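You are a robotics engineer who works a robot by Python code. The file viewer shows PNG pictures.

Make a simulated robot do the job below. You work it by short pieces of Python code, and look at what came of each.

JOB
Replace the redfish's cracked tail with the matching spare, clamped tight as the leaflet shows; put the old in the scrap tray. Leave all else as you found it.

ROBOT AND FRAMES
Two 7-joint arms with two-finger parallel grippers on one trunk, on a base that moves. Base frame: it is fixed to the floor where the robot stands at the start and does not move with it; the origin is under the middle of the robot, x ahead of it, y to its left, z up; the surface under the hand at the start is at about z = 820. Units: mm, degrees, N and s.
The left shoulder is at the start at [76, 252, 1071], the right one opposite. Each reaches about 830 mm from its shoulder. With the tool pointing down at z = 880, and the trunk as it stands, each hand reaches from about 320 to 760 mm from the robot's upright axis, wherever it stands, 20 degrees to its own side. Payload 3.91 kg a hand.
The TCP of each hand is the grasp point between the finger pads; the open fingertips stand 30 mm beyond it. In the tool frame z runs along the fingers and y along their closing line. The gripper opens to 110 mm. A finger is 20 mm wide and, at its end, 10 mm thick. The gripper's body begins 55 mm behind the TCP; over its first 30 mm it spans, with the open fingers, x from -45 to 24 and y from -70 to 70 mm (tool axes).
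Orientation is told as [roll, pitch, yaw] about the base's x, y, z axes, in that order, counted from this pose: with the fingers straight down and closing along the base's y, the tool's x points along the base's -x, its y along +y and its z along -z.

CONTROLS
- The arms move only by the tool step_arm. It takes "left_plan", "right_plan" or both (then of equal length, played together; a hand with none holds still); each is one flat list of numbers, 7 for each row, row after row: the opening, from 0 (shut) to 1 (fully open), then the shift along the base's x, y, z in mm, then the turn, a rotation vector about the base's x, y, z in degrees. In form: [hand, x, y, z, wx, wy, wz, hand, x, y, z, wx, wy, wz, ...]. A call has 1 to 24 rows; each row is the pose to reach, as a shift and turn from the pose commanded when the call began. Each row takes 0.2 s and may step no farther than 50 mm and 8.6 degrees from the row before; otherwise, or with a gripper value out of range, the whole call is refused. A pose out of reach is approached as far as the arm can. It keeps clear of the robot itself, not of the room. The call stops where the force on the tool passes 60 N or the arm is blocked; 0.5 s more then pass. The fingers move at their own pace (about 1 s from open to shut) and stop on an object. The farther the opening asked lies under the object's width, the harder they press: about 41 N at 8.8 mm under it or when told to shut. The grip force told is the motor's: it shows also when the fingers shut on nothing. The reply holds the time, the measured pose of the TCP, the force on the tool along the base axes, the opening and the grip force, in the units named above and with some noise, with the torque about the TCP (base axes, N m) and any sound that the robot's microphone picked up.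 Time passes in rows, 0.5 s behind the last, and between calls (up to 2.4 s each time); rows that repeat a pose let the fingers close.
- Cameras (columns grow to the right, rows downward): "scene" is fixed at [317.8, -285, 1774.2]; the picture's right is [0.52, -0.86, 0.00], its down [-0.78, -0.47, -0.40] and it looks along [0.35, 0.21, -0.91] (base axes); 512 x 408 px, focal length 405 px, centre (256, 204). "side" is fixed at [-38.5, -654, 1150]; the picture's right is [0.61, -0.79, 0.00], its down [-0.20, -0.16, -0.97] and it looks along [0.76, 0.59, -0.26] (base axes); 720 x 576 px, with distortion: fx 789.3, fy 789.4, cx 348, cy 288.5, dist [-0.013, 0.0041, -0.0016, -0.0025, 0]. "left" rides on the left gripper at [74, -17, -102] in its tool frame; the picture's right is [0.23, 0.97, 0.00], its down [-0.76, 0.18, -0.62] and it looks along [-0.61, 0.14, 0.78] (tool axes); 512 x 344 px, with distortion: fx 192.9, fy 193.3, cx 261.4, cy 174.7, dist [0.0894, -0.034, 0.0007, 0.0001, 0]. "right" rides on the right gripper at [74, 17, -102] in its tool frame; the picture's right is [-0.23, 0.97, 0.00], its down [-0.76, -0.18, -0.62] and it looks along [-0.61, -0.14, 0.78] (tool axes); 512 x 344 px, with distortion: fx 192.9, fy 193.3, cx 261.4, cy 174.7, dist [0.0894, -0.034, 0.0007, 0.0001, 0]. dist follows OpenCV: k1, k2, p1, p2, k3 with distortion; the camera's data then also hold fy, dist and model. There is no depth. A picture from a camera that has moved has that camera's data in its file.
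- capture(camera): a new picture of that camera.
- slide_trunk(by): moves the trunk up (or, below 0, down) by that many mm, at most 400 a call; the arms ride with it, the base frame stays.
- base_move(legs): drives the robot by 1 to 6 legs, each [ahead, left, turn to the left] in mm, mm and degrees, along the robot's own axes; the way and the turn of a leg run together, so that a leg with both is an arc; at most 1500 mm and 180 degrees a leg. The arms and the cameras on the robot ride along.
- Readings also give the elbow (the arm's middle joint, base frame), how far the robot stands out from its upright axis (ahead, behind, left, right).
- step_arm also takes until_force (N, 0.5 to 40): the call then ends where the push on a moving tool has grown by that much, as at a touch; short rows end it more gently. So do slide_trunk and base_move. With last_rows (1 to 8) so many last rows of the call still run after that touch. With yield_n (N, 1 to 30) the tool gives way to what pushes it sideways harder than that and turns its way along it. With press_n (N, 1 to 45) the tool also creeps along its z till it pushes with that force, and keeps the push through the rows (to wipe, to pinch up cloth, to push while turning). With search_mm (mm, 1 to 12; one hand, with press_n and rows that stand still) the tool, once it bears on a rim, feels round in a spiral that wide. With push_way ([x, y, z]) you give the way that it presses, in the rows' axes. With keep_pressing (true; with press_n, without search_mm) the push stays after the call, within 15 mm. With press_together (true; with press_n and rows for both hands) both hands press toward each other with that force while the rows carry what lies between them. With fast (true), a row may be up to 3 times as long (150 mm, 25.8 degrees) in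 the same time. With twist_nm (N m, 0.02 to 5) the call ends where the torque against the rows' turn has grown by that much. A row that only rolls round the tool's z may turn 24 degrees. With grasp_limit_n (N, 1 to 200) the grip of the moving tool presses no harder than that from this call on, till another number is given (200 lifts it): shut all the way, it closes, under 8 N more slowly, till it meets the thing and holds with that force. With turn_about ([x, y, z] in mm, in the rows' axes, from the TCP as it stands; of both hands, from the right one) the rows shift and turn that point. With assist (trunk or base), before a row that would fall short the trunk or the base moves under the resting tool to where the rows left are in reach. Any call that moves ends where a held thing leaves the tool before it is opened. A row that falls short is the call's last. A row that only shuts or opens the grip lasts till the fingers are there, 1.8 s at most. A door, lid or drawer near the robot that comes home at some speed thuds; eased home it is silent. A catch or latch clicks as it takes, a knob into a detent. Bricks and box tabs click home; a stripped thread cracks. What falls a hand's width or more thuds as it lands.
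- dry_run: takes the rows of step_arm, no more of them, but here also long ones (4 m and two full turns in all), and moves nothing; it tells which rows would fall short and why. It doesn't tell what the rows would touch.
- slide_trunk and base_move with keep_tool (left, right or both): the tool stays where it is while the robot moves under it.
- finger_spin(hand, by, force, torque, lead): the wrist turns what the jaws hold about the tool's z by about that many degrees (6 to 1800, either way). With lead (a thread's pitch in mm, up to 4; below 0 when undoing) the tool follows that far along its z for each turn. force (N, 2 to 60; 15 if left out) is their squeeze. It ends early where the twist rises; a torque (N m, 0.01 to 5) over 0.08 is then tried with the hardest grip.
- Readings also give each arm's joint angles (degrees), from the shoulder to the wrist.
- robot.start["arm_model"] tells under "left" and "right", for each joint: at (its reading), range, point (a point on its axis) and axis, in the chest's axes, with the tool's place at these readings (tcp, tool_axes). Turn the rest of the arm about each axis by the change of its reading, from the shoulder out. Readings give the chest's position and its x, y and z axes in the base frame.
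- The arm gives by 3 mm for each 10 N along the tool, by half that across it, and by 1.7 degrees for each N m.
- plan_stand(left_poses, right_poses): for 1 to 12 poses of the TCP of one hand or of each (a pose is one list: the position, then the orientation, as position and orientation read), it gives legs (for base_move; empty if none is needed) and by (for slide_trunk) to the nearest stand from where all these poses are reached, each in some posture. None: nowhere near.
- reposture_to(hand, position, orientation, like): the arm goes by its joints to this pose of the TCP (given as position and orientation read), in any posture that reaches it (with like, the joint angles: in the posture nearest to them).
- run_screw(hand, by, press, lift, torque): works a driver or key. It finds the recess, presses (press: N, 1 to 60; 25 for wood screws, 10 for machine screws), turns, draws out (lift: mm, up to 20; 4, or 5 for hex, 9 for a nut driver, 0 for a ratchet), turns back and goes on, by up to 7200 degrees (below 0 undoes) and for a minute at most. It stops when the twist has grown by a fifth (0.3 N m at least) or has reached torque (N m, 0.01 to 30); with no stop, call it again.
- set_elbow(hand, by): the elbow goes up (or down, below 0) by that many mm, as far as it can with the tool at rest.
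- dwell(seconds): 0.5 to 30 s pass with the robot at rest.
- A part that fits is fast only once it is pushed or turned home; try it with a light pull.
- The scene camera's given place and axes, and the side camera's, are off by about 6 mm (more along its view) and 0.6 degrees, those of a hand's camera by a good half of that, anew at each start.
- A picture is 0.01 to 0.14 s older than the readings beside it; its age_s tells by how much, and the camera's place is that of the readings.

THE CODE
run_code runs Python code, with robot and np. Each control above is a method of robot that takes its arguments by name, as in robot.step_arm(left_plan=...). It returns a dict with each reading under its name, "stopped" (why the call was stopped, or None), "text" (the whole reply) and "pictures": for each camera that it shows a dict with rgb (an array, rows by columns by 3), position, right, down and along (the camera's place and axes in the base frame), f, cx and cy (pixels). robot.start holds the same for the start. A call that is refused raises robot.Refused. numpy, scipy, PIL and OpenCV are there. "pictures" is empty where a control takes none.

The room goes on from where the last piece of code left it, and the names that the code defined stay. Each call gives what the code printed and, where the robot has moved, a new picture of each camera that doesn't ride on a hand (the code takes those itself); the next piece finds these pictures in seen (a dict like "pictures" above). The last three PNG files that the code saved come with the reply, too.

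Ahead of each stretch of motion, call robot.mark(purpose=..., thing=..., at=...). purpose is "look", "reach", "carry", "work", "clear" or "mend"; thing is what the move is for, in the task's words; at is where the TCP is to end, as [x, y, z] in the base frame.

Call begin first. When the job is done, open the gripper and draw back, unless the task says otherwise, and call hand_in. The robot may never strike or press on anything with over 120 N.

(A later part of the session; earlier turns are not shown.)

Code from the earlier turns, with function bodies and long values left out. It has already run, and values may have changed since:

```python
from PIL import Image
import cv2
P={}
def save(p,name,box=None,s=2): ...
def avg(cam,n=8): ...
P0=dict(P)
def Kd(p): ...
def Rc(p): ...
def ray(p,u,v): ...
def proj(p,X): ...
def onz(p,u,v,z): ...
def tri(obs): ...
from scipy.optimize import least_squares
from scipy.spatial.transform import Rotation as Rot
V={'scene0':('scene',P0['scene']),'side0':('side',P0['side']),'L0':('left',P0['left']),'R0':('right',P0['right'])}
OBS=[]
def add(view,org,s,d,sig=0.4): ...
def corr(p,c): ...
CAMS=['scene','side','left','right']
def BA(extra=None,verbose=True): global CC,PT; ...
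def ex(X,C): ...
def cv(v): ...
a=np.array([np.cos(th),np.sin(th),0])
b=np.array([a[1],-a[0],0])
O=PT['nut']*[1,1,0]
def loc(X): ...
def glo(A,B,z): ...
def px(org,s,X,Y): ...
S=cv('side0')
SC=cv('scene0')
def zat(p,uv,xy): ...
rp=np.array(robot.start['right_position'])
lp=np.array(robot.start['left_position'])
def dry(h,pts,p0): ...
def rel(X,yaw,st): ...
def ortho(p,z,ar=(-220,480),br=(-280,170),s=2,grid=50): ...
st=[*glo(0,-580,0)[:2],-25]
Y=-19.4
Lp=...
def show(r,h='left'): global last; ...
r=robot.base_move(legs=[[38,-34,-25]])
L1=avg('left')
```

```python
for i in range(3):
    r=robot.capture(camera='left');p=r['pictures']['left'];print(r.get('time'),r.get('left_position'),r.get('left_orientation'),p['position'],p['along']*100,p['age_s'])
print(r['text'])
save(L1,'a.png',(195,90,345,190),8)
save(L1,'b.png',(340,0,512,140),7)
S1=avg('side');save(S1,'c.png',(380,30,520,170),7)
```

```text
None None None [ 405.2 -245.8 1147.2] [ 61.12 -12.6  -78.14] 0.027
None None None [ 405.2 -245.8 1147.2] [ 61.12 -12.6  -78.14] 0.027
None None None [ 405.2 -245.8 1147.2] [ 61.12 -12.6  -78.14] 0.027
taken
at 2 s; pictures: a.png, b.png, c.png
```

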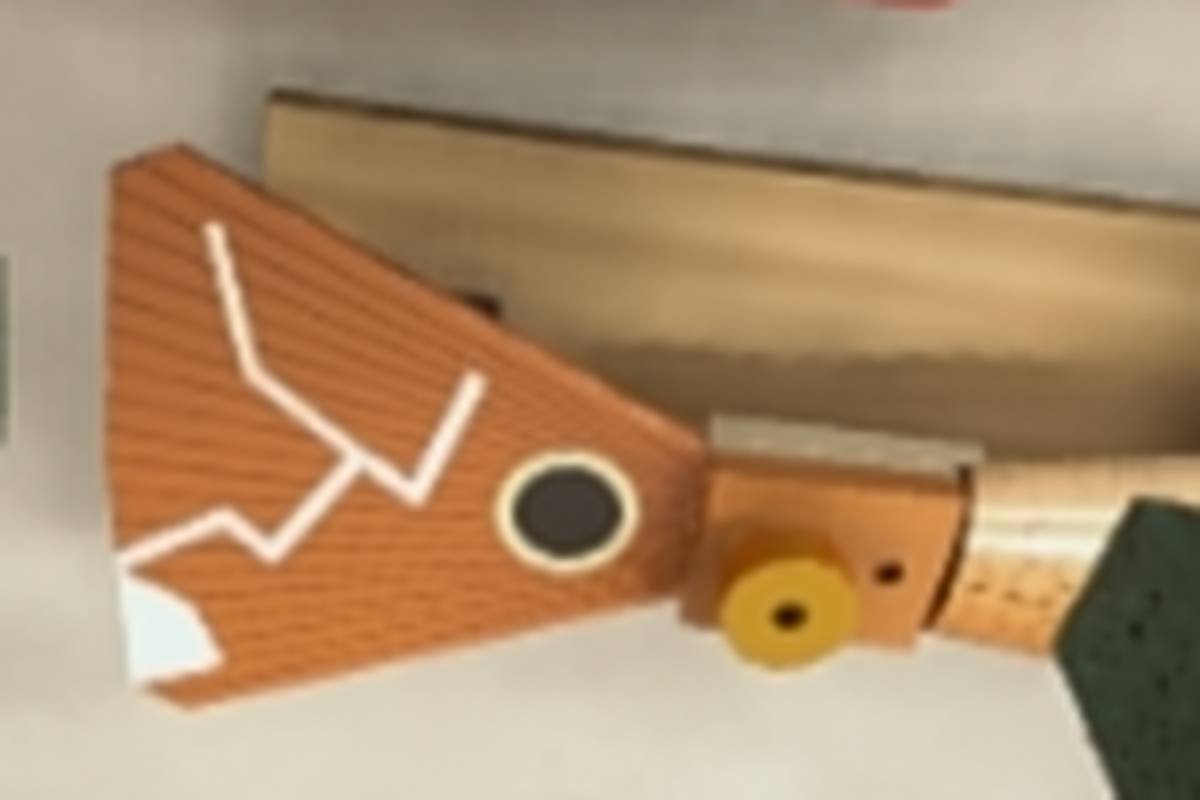

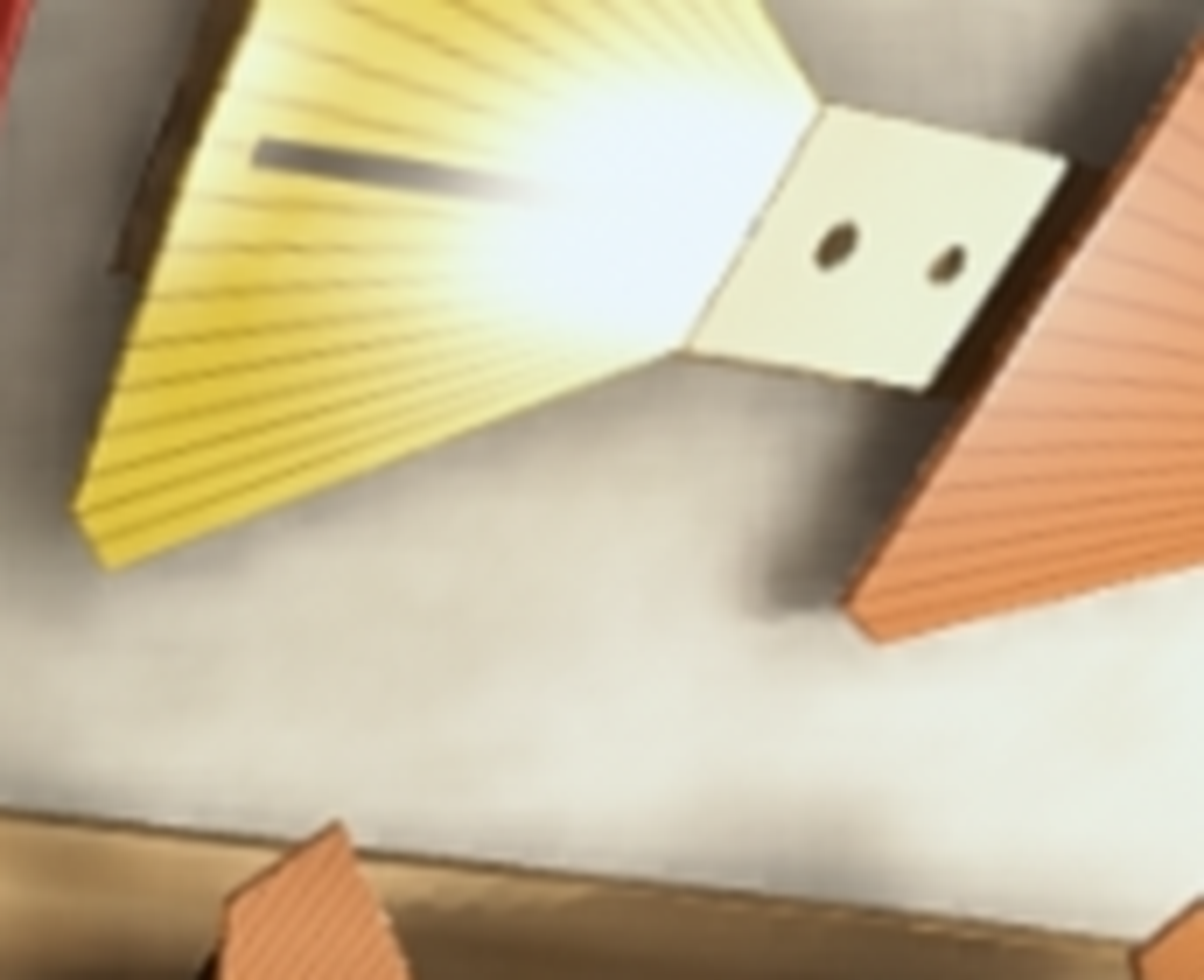

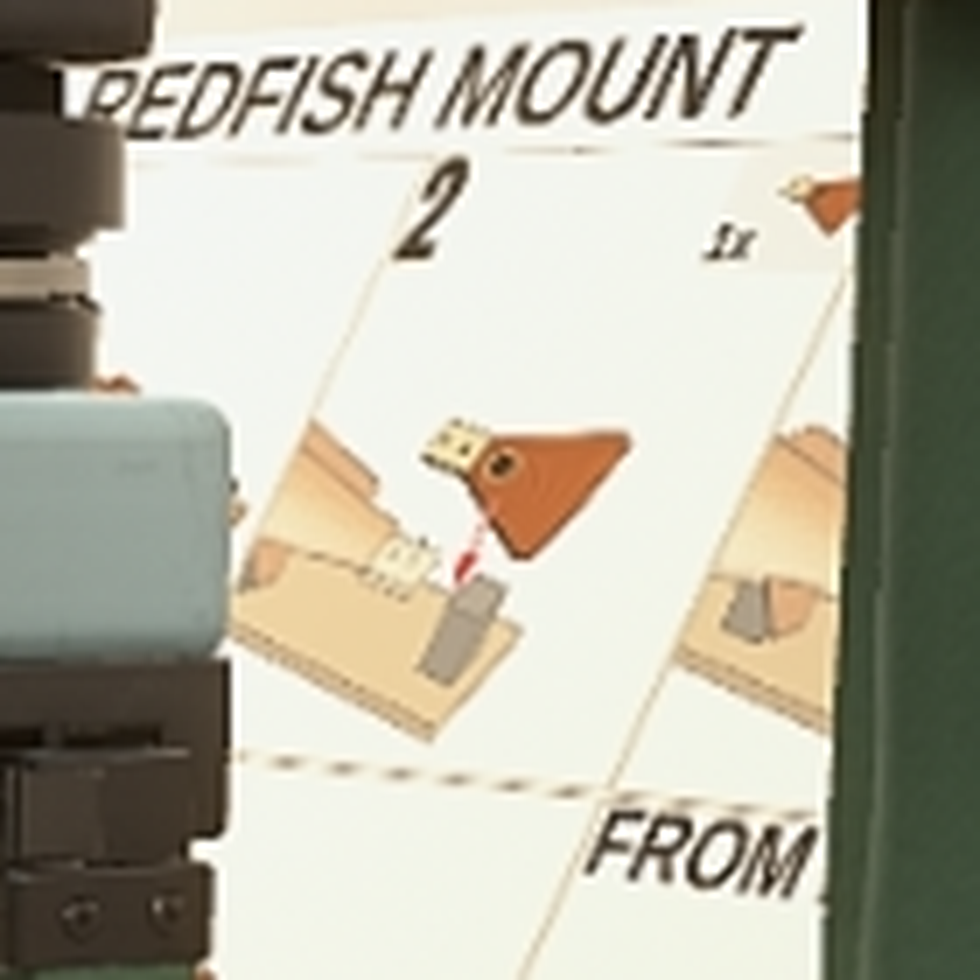

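```python
add('L1',(195,90),8,dict(nut=(789,615),ph=(889,573),ospot=(567,511),cr1=(477,375),cr2=(212,224),brd1=(270,102),pA=(709,473),pB=(959,494),pC=(914,650),pD=(681,622)))
add('L1',(340,0),7,dict(y1=(837,245),y2=(947,264),yline=(254,151),yA=(824,102),yB=(1069,159),yC=(922,391),yD=(688,347)))
from scipy.interpolate import PchipInterpolator
CMD=np.r_[loc(np.array([478.8,-259.5,1045.1])),-25.1,110.]   # a,b,z,yaw,opening mm
LOG=[]
def rows_for(wps,v=35,w=8.0,nmin=1,ease=True):
    W=np.array([CMD]+[list(x) for x in wps],float)
    d=np.maximum(np.maximum(np.linalg.norm(np.diff(W[:,:3],axis=0),axis=1)/v,np.abs(np.diff(W[:,3]))/w),.3)
    t=np.r_[0,np.cumsum(d)];f=PchipInterpolator(t,W)
    for n in range(max(nmin,int(np.ceil(t[-1]))),60):
        s=np.arange(n+1)/n
        if ease: s=s-.4*np.sin(2*np.pi*s)/(2*np.pi)
        Q=f(s*t[-1]);D=np.diff(Q,axis=0)
        if np.linalg.norm(D[:,:3],axis=1).max()<=min(49,v*1.3) and np.abs(D[:,3]).max()<=8.5: return Q[1:]
def plan_of(Q):
    pl=[]
    for q in Q:
        d=np.array(q)-CMD; pl+=[float(np.clip(q[4]/110,0,1)),*(d[0]*a+d[1]*b+[0,0,d[2]]),0,0,d[3]]
    return [float(x) for x in pl]
def run(Q,purpose,thing,**kw):
    global CMD
    Q=np.array(Q,float)
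    robot.mark(purpose=purpose,thing=thing,at=[float(x) for x in glo(*Q[-1][:3]).round(1)])
    r=robot.step_arm(left_plan=plan_of(Q),**kw)
    CMD=Q[-1].copy();show(r);LOG.append((CMD.copy(),r['left_position'],r['left_orientation'],r['stopped']))
    for l in r['text'].split('\n'):
        if not l.startswith(('time','left_','right_','trunk','robot x','stands','chest')): print('   >',l)
    return r
def go(wps,purpose,thing,v=35,nmin=1,**kw): return run(rows_for(wps,v,nmin=nmin),purpose,thing,**kw)
Q=rows_for([(0,0,968,-19.4,42)]);print(len(Q),robot.dry_run(left_plan=plan_of(Q))['text'])
r=run(Q,'reach','clamp nut of the redfish tail')
def snap(n):
    p=avg('left',3);V[n]=('left',p);VC[n]=CMD.copy();return p
VC={}
L2=snap('L2');save(L2,'a.png',(130,50,390,220),5)
print((proj(cv('L2'),[PT[k] for k in ['nut','ph','ospot']])+.5-[130,50])*5)
```

```text
4 every row is in reach
t 2.9 stop None | pos [575.5, -232.9, 965.6] loc [  0.58  -1.94 965.6 ] ori [0.0, 0.2, -19.8] F [0.1, 0.6, -0.3] M [0.04, 0.01, -0.02] w 41.7 g 0.0 q [129.6, 15.1, -87.8, 75.1, -83.4, 96.3, -114.0]
   > left joints allow a turn about the tool's z of: [50.0, -290.0]
[[667.94 425.95]
 [780.2  404.01]
 [453.7  315.14]]
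at 3 s; pictures: scene, side, a.png
```

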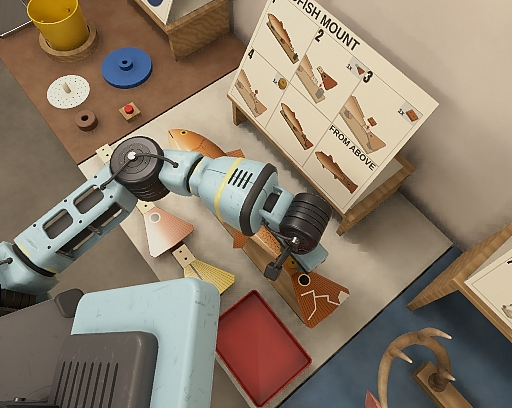

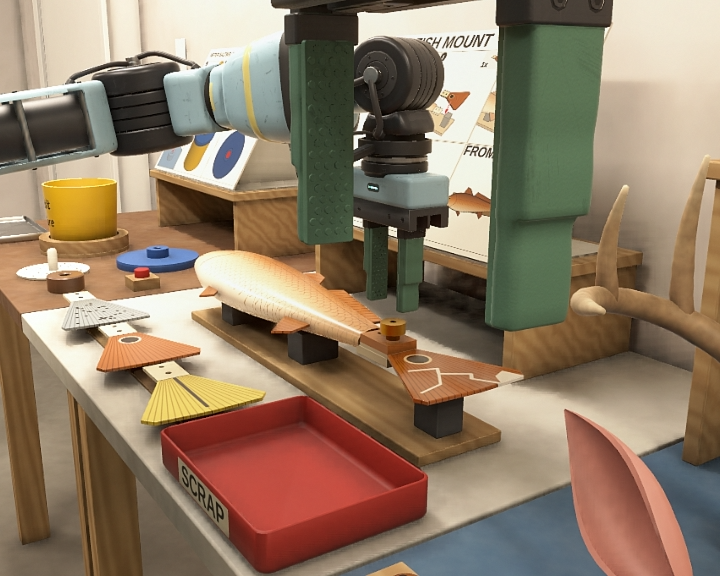

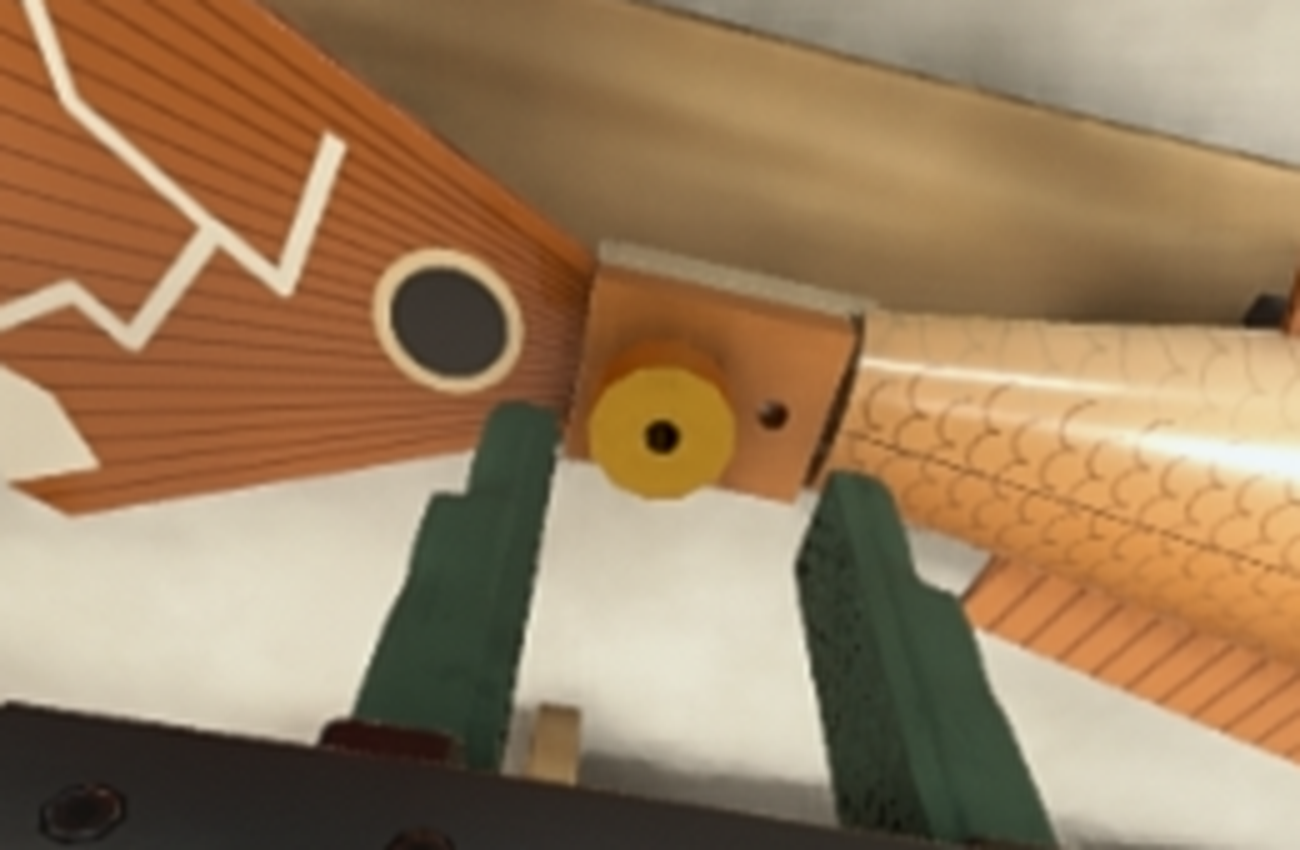

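```python
add('L2',(130,50),5,dict(nut=(662,436.5),ph=(773,415),ospot=(449,322),cr1=(336,139),pA=(593,283),pB=(848,343),pC=(793,501),pD=(567,456)),0.3)
c13,s13=np.cos(np.radians(13.2)),np.sin(np.radians(13.2));ct,st_=np.cos(np.radians(38.5)),np.sin(np.radians(38.5))
RM=np.array([[s13,c13,0],[-ct*c13,ct*s13,-st_],[-st_*c13,st_*s13,ct]]);PM=np.array([74,-17.3,-102.])
def tool_of(p):
    Rt=Rc(p).T@RM; return np.array(p['position'])-Rt@PM,Rt
R0t=np.diag([-1.,1,-1])
def rpy(Rt): return Rot.from_matrix(Rt@R0t).as_euler('xyz',degrees=True)
def jig(p,n):
    t,Rt=tool_of(p);D=Rot.from_rotvec(np.radians(n[3:])).as_matrix();q=dict(p)
    q['position']=t+n[:3]+D@(p['position']-t);q['right'],q['down'],q['along']=Rc(p)@D.T;return q
NV={}
def cv(v):
    p=V[v][1]
    if v in NV: p=jig(p,NV[v])
    return corr(p,CC[V[v][0]])
def BA(extra=None,pr=()):
    global CC,PT,NV
    from collections import Counter
    cnt=Counter(o[1] for o in OBS); names=[k for k in cnt if cnt[k]>1]
    hv=[v for v in V if V[v][0] in('left','right') and any(o[0]==v for o in OBS)];m=24+6*len(hv)
    X0=[tri([(V[o[0]][1],o[2],o[3]) for o in OBS if o[1]==k])[0] for k in names]
    def f(x):
        C={c:x[6*i:6*i+6] for i,c in enumerate(CAMS)};N=dict(zip(hv,x[24:m].reshape(-1,6))); X=dict(zip(names,x[m:].reshape(-1,3)));r=[]
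        for v,(c,p) in V.items():
            ob=[o for o in OBS if o[0]==v and o[1] in X]
            if not ob: continue
            if v in N: p=jig(p,N[v])
            uv=proj(corr(p,C[c]),[X[o[1]] for o in ob])
            r+=list(((uv-np.array([o[2:4] for o in ob]))/np.array([o[4] for o in ob])[:,None]).ravel())
        for v in N: r+=list(N[v]/(np.array([2,2,.5,.15,.15,.25]) if v in('L0','R0') else np.array([.5,.5,.5,.15,.15,.15])))
        for c in CAMS:
            s=np.array([4,4,7,.4,.4,.4])*(1 if c in('scene','side') else .55); r+=list(C[c]/s)
        if extra: r+=list(extra(X,C))
        return np.array(r)
    s=least_squares(f,np.r_[np.zeros(m),np.ravel(X0)],loss='soft_l1',f_scale=2)
    CC={c:s.x[6*i:6*i+6] for i,c in enumerate(CAMS)};NV=dict(zip(hv,s.x[24:m].reshape(-1,6))); PT=dict(zip(names,s.x[m:].reshape(-1,3)))
    print('cost',s.cost,CC['left'],CC['side'])
    for v in NV: print(v,NV[v])
    for k in pr: print(k,loc(PT[k]),[(o[0],round(float(np.linalg.norm(proj(cv(o[0]),PT[k])[0]-o[2:4])),1)) for o in OBS if o[1]==k])
for v in ['L0','L1','L2']:
    t,Rt=tool_of(V[v][1]);print(v,t,loc(t),rpy(Rt))
BA(ex,['nut','ph','ospot','pA','pB','pC','pD','n1','n2','brd1','brd2'])
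def toolcam(p,C=None):
    q=dict(p);q['position']=PM;q['right'],q['down'],q['along']=RM;return corr(q,CC['left'] if C is None else C)
def over(p,cam,pts,box,s,name):
    im=np.array(Image.fromarray(p['rgb']).crop(box).resize(((box[2]-box[0])*s,(box[3]-box[1])*s),Image.LANCZOS))
    for u in (proj(cam,pts)+.5-box[:2])*s: cv2.circle(im,(int(u[0]),int(u[1])),3,(255,0,255),-1)
    Image.fromarray(im).save(name)
F=np.array([[x,y,z] for x in(-10,10) for y in(-31,-21,21,31) for z in (30,10)])
over(L2,toolcam(L2),F,(200,110,340,210),9,'a.png')
S2=avg('side');t,Rt=tool_of(L2)
over(S2,cv('side0'),t+F@Rt.T,(345,250,445,360),10,'b.png')
```

```text
L0 [ 499.34   -6.29 1045.78] [ 189.03 -149.04 1045.78] [0.02 0.02 0.06]
L1 [ 479.82 -261.22 1045.35] [ -57.91  -82.77 1045.35] [  0.19  -0.07 -25.06]
L2 [ 576.47 -234.3   966.46] [ -0.42  -0.55 966.46] [  0.04   0.19 -19.87]
cost 27.371368051367927 [-0.71 -2.06 -1.56 -0.05  0.25  0.03] [ 3.01  0.77 -8.78  0.3   0.08 -0.18]
L0 [ 1.85 -0.78  0.01  0.02  0.01 -0.15]
R0 [ 0.34  0.96  0.05  0.05 -0.01  0.03]
L1 [-0.25  0.04 -0.18 -0.09  0.06 -0.06]
L2 [ 0.06  0.04  0.13 -0.01 -0.04  0.06]
nut [ -1.09   0.9  914.33] [('side0', 0.2), ('L0', 0.2), ('scene0', 0.0), ('L1', 0.1), ('L2', 0.1)]
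ph [ 21.01   0.8  896.23] [('side0', 0.7), ('L0', 0.3), ('scene0', 0.4), ('L1', 0.2), ('L2', 0.0)]
ospot [-42.69   0.54 887.18] [('side0', 0.4), ('L0', 0.1), ('scene0', 0.2), ('R0', 0.2), ('L1', 0.2), ('L2', 0.2)]
pA [-17.28 -16.27 895.84] [('side0', 0.4), ('L0', 0.3), ('L1', 0.6), ('L2', 0.2)]
pB [ 30.47 -15.71 895.15] [('side0', 0.3), ('L0', 0.2), ('L1', 1.0), ('L2', 0.3)]
pC [ 30.86  18.58 895.88] [('L0', 0.1), ('L1', 0.4), ('L2', 0.1)]
pD [-16.62  18.84 895.65] [('side0', 0.5), ('L1', 0.2), ('L2', 0.2)]
n1 [ 353.28 -170.34  837.91] [('side0', 0.3), ('L0', 0.3), ('scene0', 0.1)]
n2 [ 375.49 -169.79  837.87] [('side0', 0.1), ('L0', 0.1)]
brd1 [-109.97  -48.93  826.7 ] [('side0', 0.0), ('L0', 0.3), ('R0', 0.5), ('L1', 0.4)]
brd2 [415.85 -48.33 826.93] [('side0', 0.2), ('L0', 0.3)]
at 3 s; pictures: a.png, b.png
```

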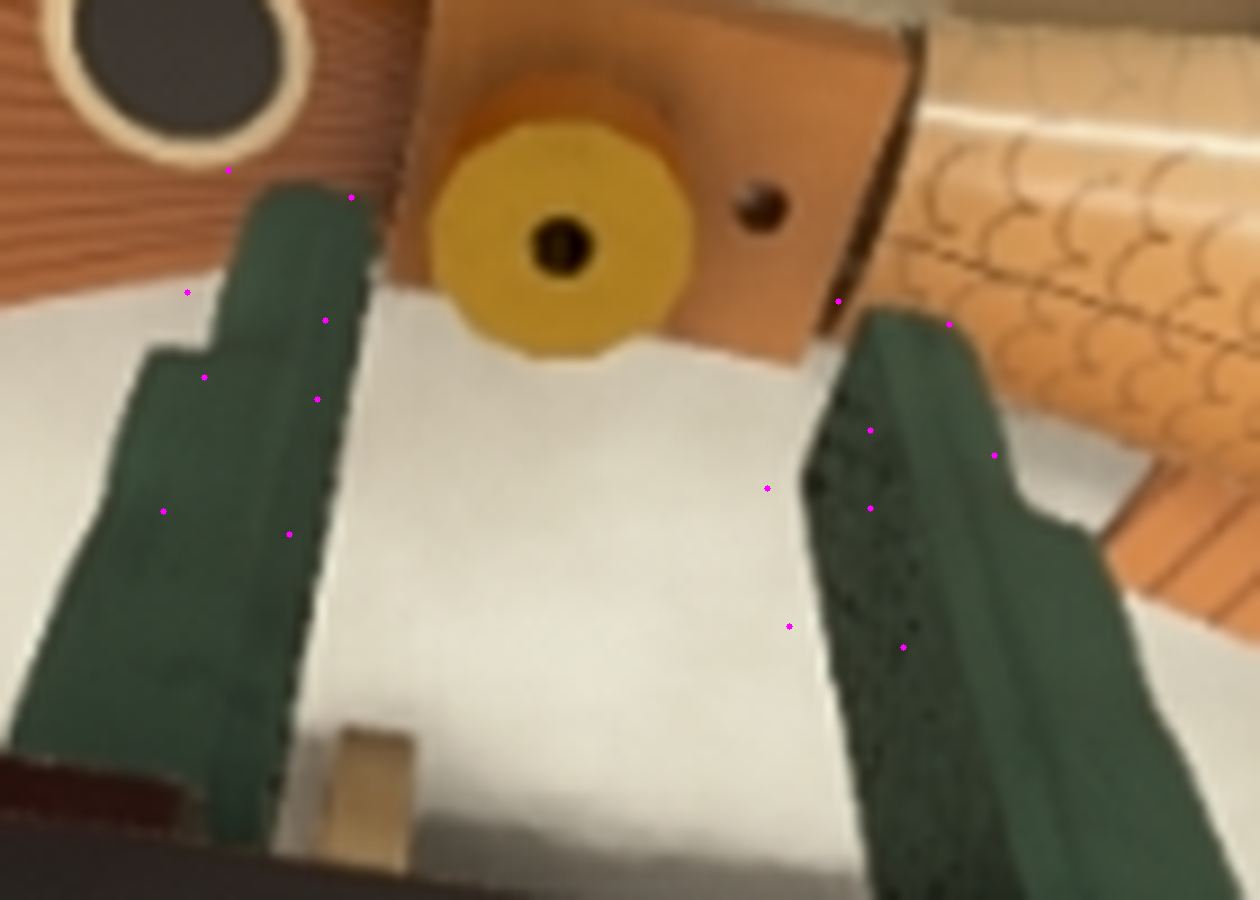

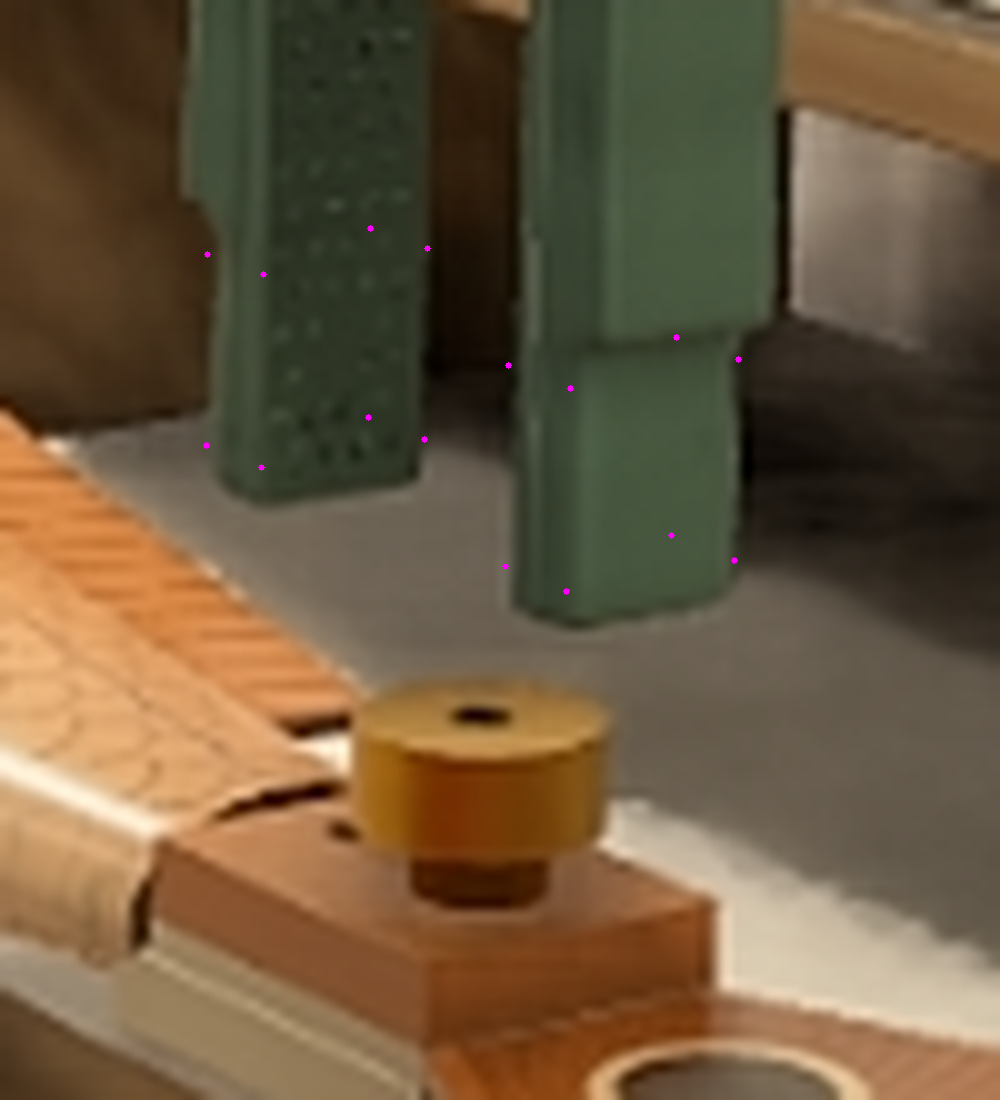

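```python
FO=[((10,-21,30),px((200,110),9,378,200)),((10,-31,30),px((200,110),9,258,175)),((10,21,30),px((200,110),9,866,305)),((-10,21,30),px((200,110),9,798,482)),((10,31,30),px((200,110),9,970,326)),
((10,-55,30),px((0,0),2.5,487,304)),((-10,-55,30),px((0,0),2.5,488,363)),((10,55,30),px((0,0),2.5,841,379)),((-10,55,30),px((0,0),2.5,816,429))]
SO=[('L2',X,px((345,250),10,*u)) for X,u in [((10,21,30),(262,508)),((-10,21,30),(422,481)),((10,31,30),(212,486)),((10,-21,30),(510,607)),((10,-31,30),(568,632)),((-10,-31,30),(734,600))]]
def BA(extra=None,pr=()):
    global CC,PT,NV
    from collections import Counter
    cnt=Counter(o[1] for o in OBS); names=[k for k in cnt if cnt[k]>1]
    hv=[v for v in V if V[v][0] in('left','right') and any(o[0]==v for o in OBS)];m=24+6*len(hv)
    X0=[tri([(V[o[0]][1],o[2],o[3]) for o in OBS if o[1]==k])[0] for k in names]
    def f(x):
        C={c:x[6*i:6*i+6] for i,c in enumerate(CAMS)};N=dict(zip(hv,x[24:m].reshape(-1,6))); X=dict(zip(names,x[m:].reshape(-1,3)));r=[]
        for v,(c,p) in V.items():
            ob=[o for o in OBS if o[0]==v and o[1] in X]
            if not ob: continue
            if v in N: p=jig(p,N[v])
            uv=proj(corr(p,C[c]),[X[o[1]] for o in ob])
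            r+=list(((uv-np.array([o[2:4] for o in ob]))/np.array([o[4] for o in ob])[:,None]).ravel())
        r+=list(((proj(toolcam(L2,C['left']),[o[0] for o in FO])-[o[1] for o in FO])/.6).ravel())
        for v,Xt,u in SO:
            t,Rt=tool_of(jig(V[v][1],N[v]));r+=list((proj(corr(P0['side'],C['side']),t+Rt@Xt)[0]-u)/.6)
        for v in N: r+=list(N[v]/(np.array([2,2,1,.15,.15,.25]) if v in('L0','R0') else np.array([.6,.6,.6,.15,.15,.15])))
        for c in CAMS:
            s=np.array([4,4,7,.4,.4,.4])*(1 if c in('scene','side') else .55); r+=list(C[c]/s)
        if extra: r+=list(extra(X,C))
        return np.array(r)
    s=least_squares(f,np.r_[np.zeros(m),np.ravel(X0)],loss='soft_l1',f_scale=2)
    CC={c:s.x[6*i:6*i+6] for i,c in enumerate(CAMS)};NV=dict(zip(hv,s.x[24:m].reshape(-1,6))); PT=dict(zip(names,s.x[m:].reshape(-1,3)))
    print('cost',s.cost,CC['left'],CC['side'])
    for v in NV: print(v,NV[v])
    for k in pr: print(k,loc(PT[k]),[(o[0],round(float(np.linalg.norm(proj(cv(o[0]),PT[k])[0]-o[2:4])),1)) for o in OBS if o[1]==k])
BA(ex,['nut','ph','ospot','pA','pB','pC','pD','n1','n2','brd1','brd2'])
print(proj(toolcam(L2),[o[0] for o in FO])-[o[1] for o in FO])
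t,Rt=tool_of(jig(L2,NV['L2']));print('tool',loc(t),rpy(Rt),'nut in tool',Rt.T@(PT['nut']-t))
```

```text
cost 37.848590941101406 [-2.82 -1.85 -3.69  0.01  0.3   0.01] [ 1.99 -1.35 -4.    0.19  0.   -0.06]
L0 [ 1.11 -2.98  0.07  0.03  0.   -0.13]
R0 [ 0.71  0.9   0.29  0.05 -0.03  0.03]
L1 [ 0.01  0.23 -0.13 -0.06  0.   -0.04]
L2 [-0.25  0.01  0.02 -0.04  0.01  0.04]
nut [ -4.01  -1.55 919.52] [('side0', 0.1), ('L0', 0.2), ('scene0', 0.1), ('L1', 0.1), ('L2', 0.1)]
ph [ 17.7   -1.56 901.62] [('side0', 0.7), ('L0', 0.3), ('scene0', 0.4), ('L1', 0.2), ('L2', 0.1)]
ospot [-44.92  -1.82 892.7 ] [('side0', 0.5), ('L0', 0.0), ('scene0', 0.2), ('R0', 0.2), ('L1', 0.1), ('L2', 0.3)]
pA [-19.91 -18.36 901.23] [('side0', 0.5), ('L0', 0.4), ('L1', 0.6), ('L2', 0.2)]
pB [ 27.01 -17.75 900.51] [('side0', 0.5), ('L0', 0.3), ('L1', 1.0), ('L2', 0.4)]
pC [ 27.38  16.11 900.92] [('L0', 0.1), ('L1', 0.5), ('L2', 0.2)]
pD [-19.33  16.06 901.19] [('side0', 0.7), ('L1', 0.2), ('L2', 0.3)]
n1 [ 345.96 -170.2   843.72] [('side0', 0.3), ('L0', 0.3), ('scene0', 0.1)]
n2 [ 367.95 -169.64  843.68] [('side0', 0.1), ('L0', 0.1)]
brd1 [-111.42  -50.55  832.85] [('side0', 0.0), ('L0', 0.2), ('R0', 0.5), ('L1', 0.4)]
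brd2 [407.49 -49.75 833.35] [('side0', 0.2), ('L0', 0.2)]
[[ 0.4  -0.13]
 [ 0.36 -0.26]
 [-0.58 -0.49]
 [-0.97  0.37]
 [ 0.03 -0.31]
 [ 0.63  0.14]
 [-0.02  0.46]
 [ 0.08  0.16]
 [-0.82 -0.36]]
tool [ -0.5   -0.79 966.48] [ -0.     0.19 -19.83] nut in tool [ 0.58 -3.51 46.96]
at 3 s; pictures: none, as the robot has not moved
```

```python
r=go([(-3.5,-0.6,938.5,-19.4,36)],'reach','clamp nut of the redfish tail',nmin=3)
L3=snap('L3');S3=avg('side')
t,Rt=tool_of(L3);print(loc(t),rpy(Rt))
F=np.array([[x,y,30] for x in(-10,10) for y in(-28,-18,18,28)]+[[0,0,18]])
over(L3,toolcam(L3),F,(200,100,340,200),9,'a.png')
over(S3,cv('side0'),t+F@Rt.T,(345,270,445,380),10,'b.png')
```

```text
t 3.9 stop None | pos [575.6, -237.3, 939.1] loc [ -3.54  -0.38 939.1 ] ori [0.3, 0.2, -19.2] F [0.1, 1.1, -1.1] M [-0.01, -0.03, -0.03] w 37.1 g 0.1 q [127.3, 14.8, -89.0, 75.5, -85.2, 94.0, -113.2]
   > left joints allow a turn about the tool's z of: [50.0, -290.0]
[ -3.81   0.89 938.97] [  0.06   0.11 -19.31]
at 4 s; pictures: scene, side, a.png, b.png
```

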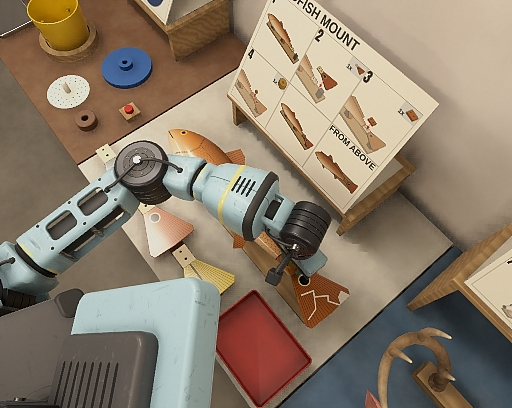

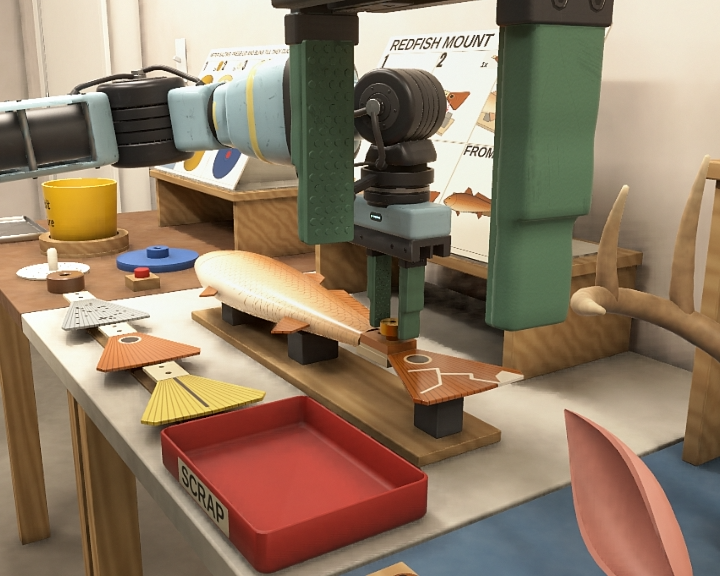

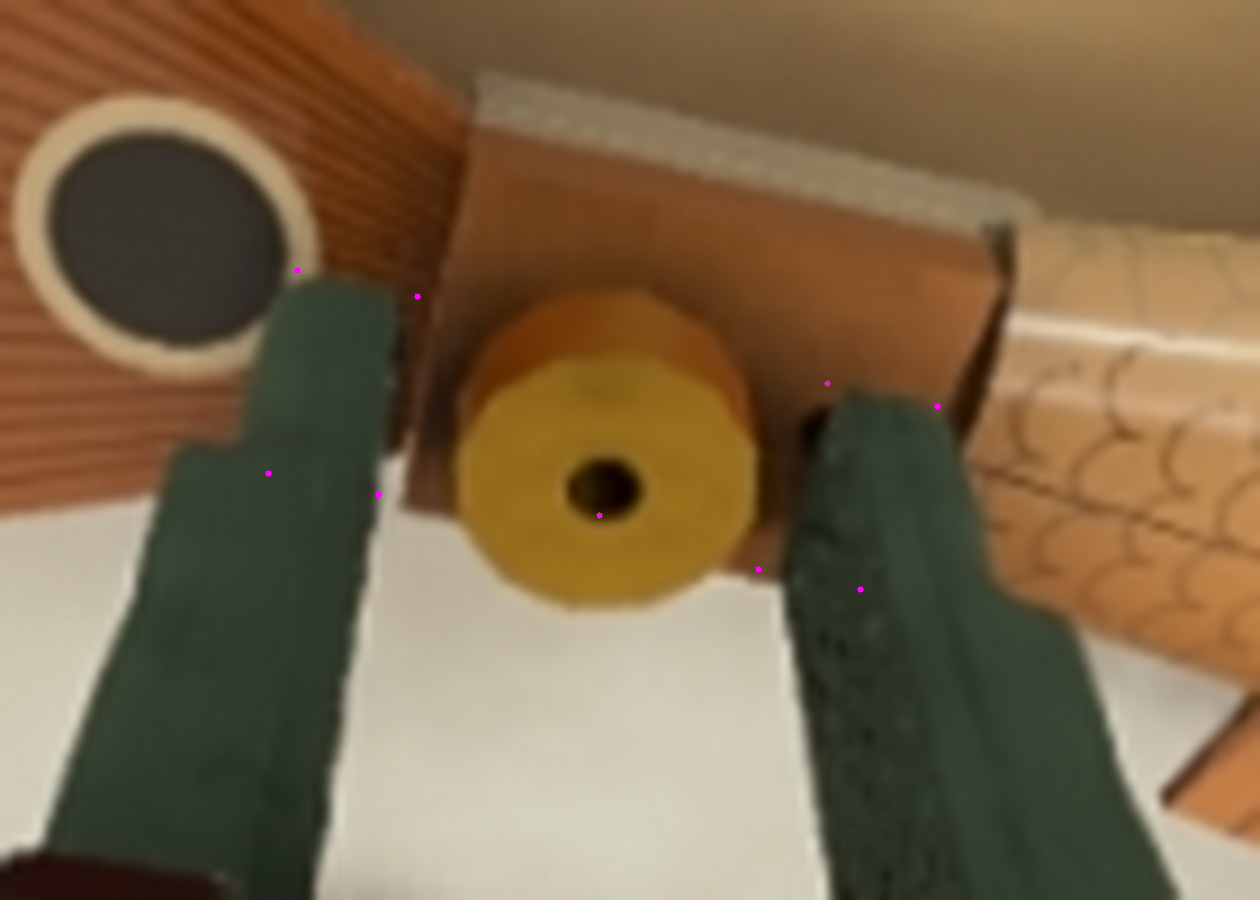

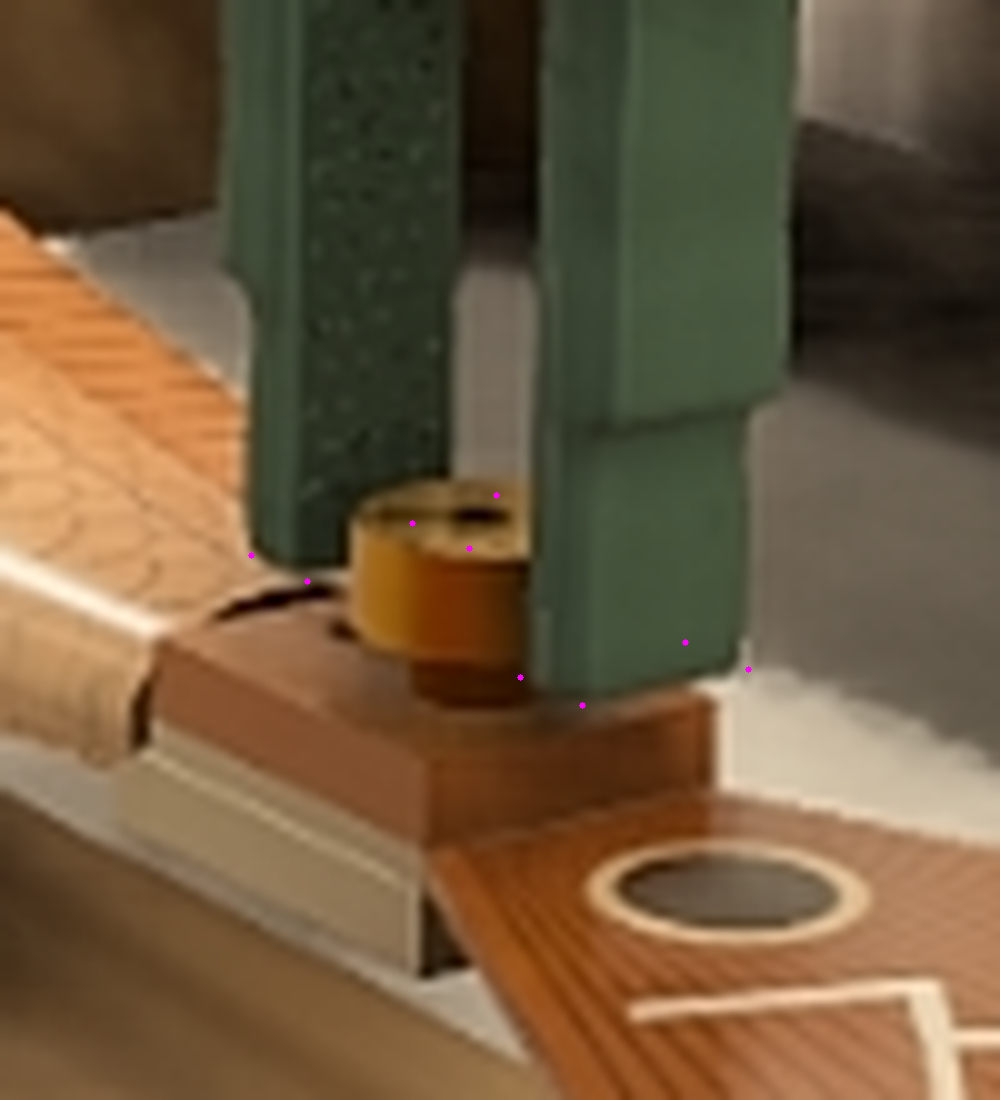

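```python
add('L3',(200,100),9,dict(nut=(604,489),ospot=(168,242),pB=(995,283),pD=(403,509)),0.3)
# finger observations: (view, x, side, outer, pixel)
FO=[('L2',10,-1,0,px((200,110),9,378,200)),('L2',10,-1,1,px((200,110),9,258,175)),('L2',10,1,0,px((200,110),9,866,305)),('L2',-10,1,0,px((200,110),9,798,482)),('L2',10,1,1,px((200,110),9,970,326)),
('L0',10,-1,0,px((0,0),2.5,487,304)),('L0',-10,-1,0,px((0,0),2.5,488,363)),('L0',10,1,0,px((0,0),2.5,841,379)),('L0',-10,1,0,px((0,0),2.5,816,429)),
('L3',10,-1,0,px((200,100),9,398,293)),('L3',10,-1,1,px((200,100),9,280,270)),('L3',10,1,0,px((200,100),9,846,388)),('L3',-10,1,0,px((200,100),9,779,568)),('L3',10,1,1,px((200,100),9,950,410))]
SO=[('L2',*X,px((345,250),10,*u)) for X,u in [((10,1,0),(262,508)),((-10,1,0),(422,481)),((10,1,1),(212,486)),((10,-1,0),(510,607)),((10,-1,1),(568,632)),((-10,-1,1),(734,600))]]
SO+=[('L3',*X,px((345,270),10,*u)) for X,u in [((10,1,0),(296,574)),((10,1,1),(246,550)),((10,-1,0),(527,680)),((10,-1,1),(584,704)),((-10,-1,1),(746,670))]]
W0={'L0':(110,.5),'L2':(42,2),'L3':(37,2)}
def BA(extra=None,pr=()):
    global CC,PT,NV
    from collections import Counter
    cnt=Counter(o[1] for o in OBS); names=[k for k in cnt if cnt[k]>1]
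    hv=[v for v in V if V[v][0] in('left','right') and any(o[0]==v for o in OBS)];m0=24+6*len(hv);m=m0+len(W0)
    X0=[tri([(V[o[0]][1],o[2],o[3]) for o in OBS if o[1]==k])[0] for k in names]
    def f(x):
        C={c:x[6*i:6*i+6] for i,c in enumerate(CAMS)};N=dict(zip(hv,x[24:m0].reshape(-1,6))); X=dict(zip(names,x[m:].reshape(-1,3)));r=[]
        W={k:W0[k][0]+d for k,d in zip(W0,x[m0:m])};r+=[d/W0[k][1] for k,d in zip(W0,x[m0:m])]
        fp=lambda o:np.array([o[1]*.95,o[2]*(W[o[0]]/2+9.5*o[3]),30])
        for v,(c,p) in V.items():
            ob=[o for o in OBS if o[0]==v and o[1] in X]
            if not ob: continue
            if v in N: p=jig(p,N[v])
            uv=proj(corr(p,C[c]),[X[o[1]] for o in ob])
            r+=list(((uv-np.array([o[2:4] for o in ob]))/np.array([o[4] for o in ob])[:,None]).ravel())
        r+=list(((proj(toolcam(L2,C['left']),[fp(o) for o in FO])-[o[4] for o in FO])/.7).ravel())
        for o in SO:
            t,Rt=tool_of(jig(V[o[0]][1],N[o[0]]));r+=list((proj(corr(P0['side'],C['side']),t+Rt@fp(o))[0]-o[4])/.7)
        for v in N: r+=list(N[v]/(np.array([1.5,1.5,1,.15,.15,.25]) if v in('L0','R0') else np.array([.6,.6,.6,.15,.15,.15])))
        for c in CAMS:
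            s=np.array([4,4,7,.4,.4,.4])*(1 if c in('scene','side') else .55); r+=list(C[c]/s)
        if extra: r+=list(extra(X,C))
        return np.array(r)
    s=least_squares(f,np.r_[np.zeros(m),np.ravel(X0)],loss='soft_l1',f_scale=2)
    CC={c:s.x[6*i:6*i+6] for i,c in enumerate(CAMS)};NV=dict(zip(hv,s.x[24:m0].reshape(-1,6))); PT=dict(zip(names,s.x[m:].reshape(-1,3)))
    print('cost',s.cost,CC['left'],CC['side'],'w',s.x[m0:m])
    for v in NV: print(v,NV[v])
    for k in pr: print(k,loc(PT[k]),[(o[0],round(float(np.linalg.norm(proj(cv(o[0]),PT[k])[0]-o[2:4])),1)) for o in OBS if o[1]==k])
BA(ex,['nut','ph','ospot','pA','pB','pC','pD','n1','n2','brd1','brd2'])
t,Rt=tool_of(jig(L3,NV['L3']));print('tool',loc(t),rpy(Rt),'nut in tool',Rt.T@(PT['nut']-t))
```

```text
cost 40.705274414177914 [-2.93 -1.64 -3.69  0.02  0.28  0.02] [ 2.69 -1.02 -5.69  0.18  0.04 -0.03] w [0.26 0.93 2.33]
L0 [ 0.97 -2.26  0.21  0.01 -0.02 -0.11]
R0 [ 0.44  0.48  0.33  0.05 -0.03  0.04]
L1 [ 0.03  0.25 -0.04 -0.06 -0.01 -0.02]
L2 [ 0.05  0.1  -0.1  -0.02 -0.01  0.06]
L3 [-0.4  -0.02 -0.04 -0.01  0.02 -0.06]
nut [ -3.79  -0.85 919.12] [('side0', 0.1), ('L0', 0.1), ('scene0', 0.1), ('L1', 0.1), ('L2', 0.2), ('L3', 0.2)]
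ph [ 18.06  -0.9  901.17] [('side0', 0.7), ('L0', 0.3), ('scene0', 0.4), ('L1', 0.2), ('L2', 0.2)]
ospot [-44.73  -1.07 892.25] [('side0', 0.4), ('L0', 0.0), ('scene0', 0.2), ('R0', 0.1), ('L1', 0.1), ('L2', 0.3), ('L3', 0.1)]
pA [-19.68 -17.74 900.78] [('side0', 0.5), ('L0', 0.4), ('L1', 0.6), ('L2', 0.2)]
pB [ 27.55 -17.41 900.14] [('side0', 0.3), ('L0', 0.2), ('L1', 0.9), ('L2', 0.8), ('L3', 0.4)]
pC [ 27.77  16.85 900.43] [('L0', 0.2), ('L1', 0.5), ('L2', 0.3)]
pD [-19.14  16.86 900.83] [('side0', 0.5), ('L1', 0.2), ('L2', 0.4), ('L3', 0.2)]
n1 [ 347.29 -170.26  843.02] [('side0', 0.3), ('L0', 0.3), ('scene0', 0.1)]
n2 [ 369.35 -169.72  842.98] [('side0', 0.1), ('L0', 0.1)]
brd1 [-111.47  -49.95  832.18] [('side0', 0.1), ('L0', 0.2), ('R0', 0.5), ('L1', 0.4)]
brd2 [409.09 -49.48 832.67] [('side0', 0.2), ('L0', 0.2)]
tool [ -3.96   0.52 938.94] [  0.04   0.13 -19.37] nut in tool [ 1.32  0.15 19.82]
at 4 s; pictures: none, as the robot has not moved
```

```python
r=go([(-3.4,-1.7,936.5,-19.4,30)],'reach','clamp nut of the redfish tail')
robot.mark(purpose='work',thing='clamp nut of the redfish tail',at=[float(x) for x in glo(-3.4,-1.7,938.5).round(1)])
r=robot.finger_spin(hand='left',by=-720,force=25,torque=0.8,lead=-1.0)
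print(r['text']);show(r)
L4=snap('L4');S4=avg('side')
t,Rt=tool_of(L4);print(loc(t),rpy(Rt))
over(L4,toolcam(L4),[[0,0,18]],(200,100,340,200),9,'a.png')
over(S4,cv('side0'),[PT['nut']],(345,270,445,380),10,'b.png')
```

```text
t 4.6 stop None | pos [575.2, -236.2, 935.1] loc [ -2.63  -1.12 935.1 ] ori [0.3, 0.2, -19.2] F [1.1, 0.6, -0.3] M [-0.05, 0.03, -0.05] w 29.4 g 0.1 q [127.1, 15.1, -89.0, 76.0, -85.3, 93.8, -113.0]
   > left joints allow a turn about the tool's z of: [50.0, -290.0]
time: 30.4
left_position: [574.7, -237.6, 940.0]
left_orientation: [-0.2, -0.8, 160.9]
left_contact_force: [0.8, 0.3, 0.5]
left_mean force: [-0.02, 0.29, -0.8]
left_moment: [0.01, 0.0, -0.01]
left_gripper_width: 38.8
left_grip_force: 0.1
left_joint angles: [122.6, 14.3, -81.3, 75.1, -90.7, 99.4, 66.9]
left_elbow: [523.1, 62.7, 1081.6]
right_position: [161.8, -523.4, 1122.7]
right_orientation: [0.0, 0.0, -25.1]
right_contact_force: [-0.1, 0.4, 1.1]
right_mean force: [0.23, -0.26, -0.03]
right_moment: [-0.07, 0.03, 0.0]
right_gripper_width: 110.3
right_grip_force: 0.0
right_joint angles: [38.6, 113.7, 26.7, 121.1, -51.2, 103.7, -139.8]
right_elbow: [-129.9, -579.6, 1221.4]
trunk travel left (down, up): [-336.0, 178.0]
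robot x, y, heading: [31.7, -40.4, -25.4]
stands out: [677.0, 309.0, 377.0, 631.0]
chest position: [82.0, -67.3, 1083.5]
chest axes: [[0.771, -0.362, -0.524], [0.425, 0.9052, 0.0], [0.4743, -0.2227, 0.8517]]
fingers rolled: -720.0
strokes: 5
t 30.4 stop None | pos [574.7, -237.6, 940.0] loc [ -4.12  -1.13 940.  ] ori [-0.2, -0.8, 160.9] F [0.8, 0.3, 0.5] M [0.01, 0.0, -0.01] w 38.8 g 0.1 q [122.6, 14.3, -81.3, 75.1, -90.7, 99.4, 66.9]
[ -4.08   0.17 939.64] [ -0.17  -0.83 160.77]
at 30 s; pictures: scene, side, a.png, b.png
```

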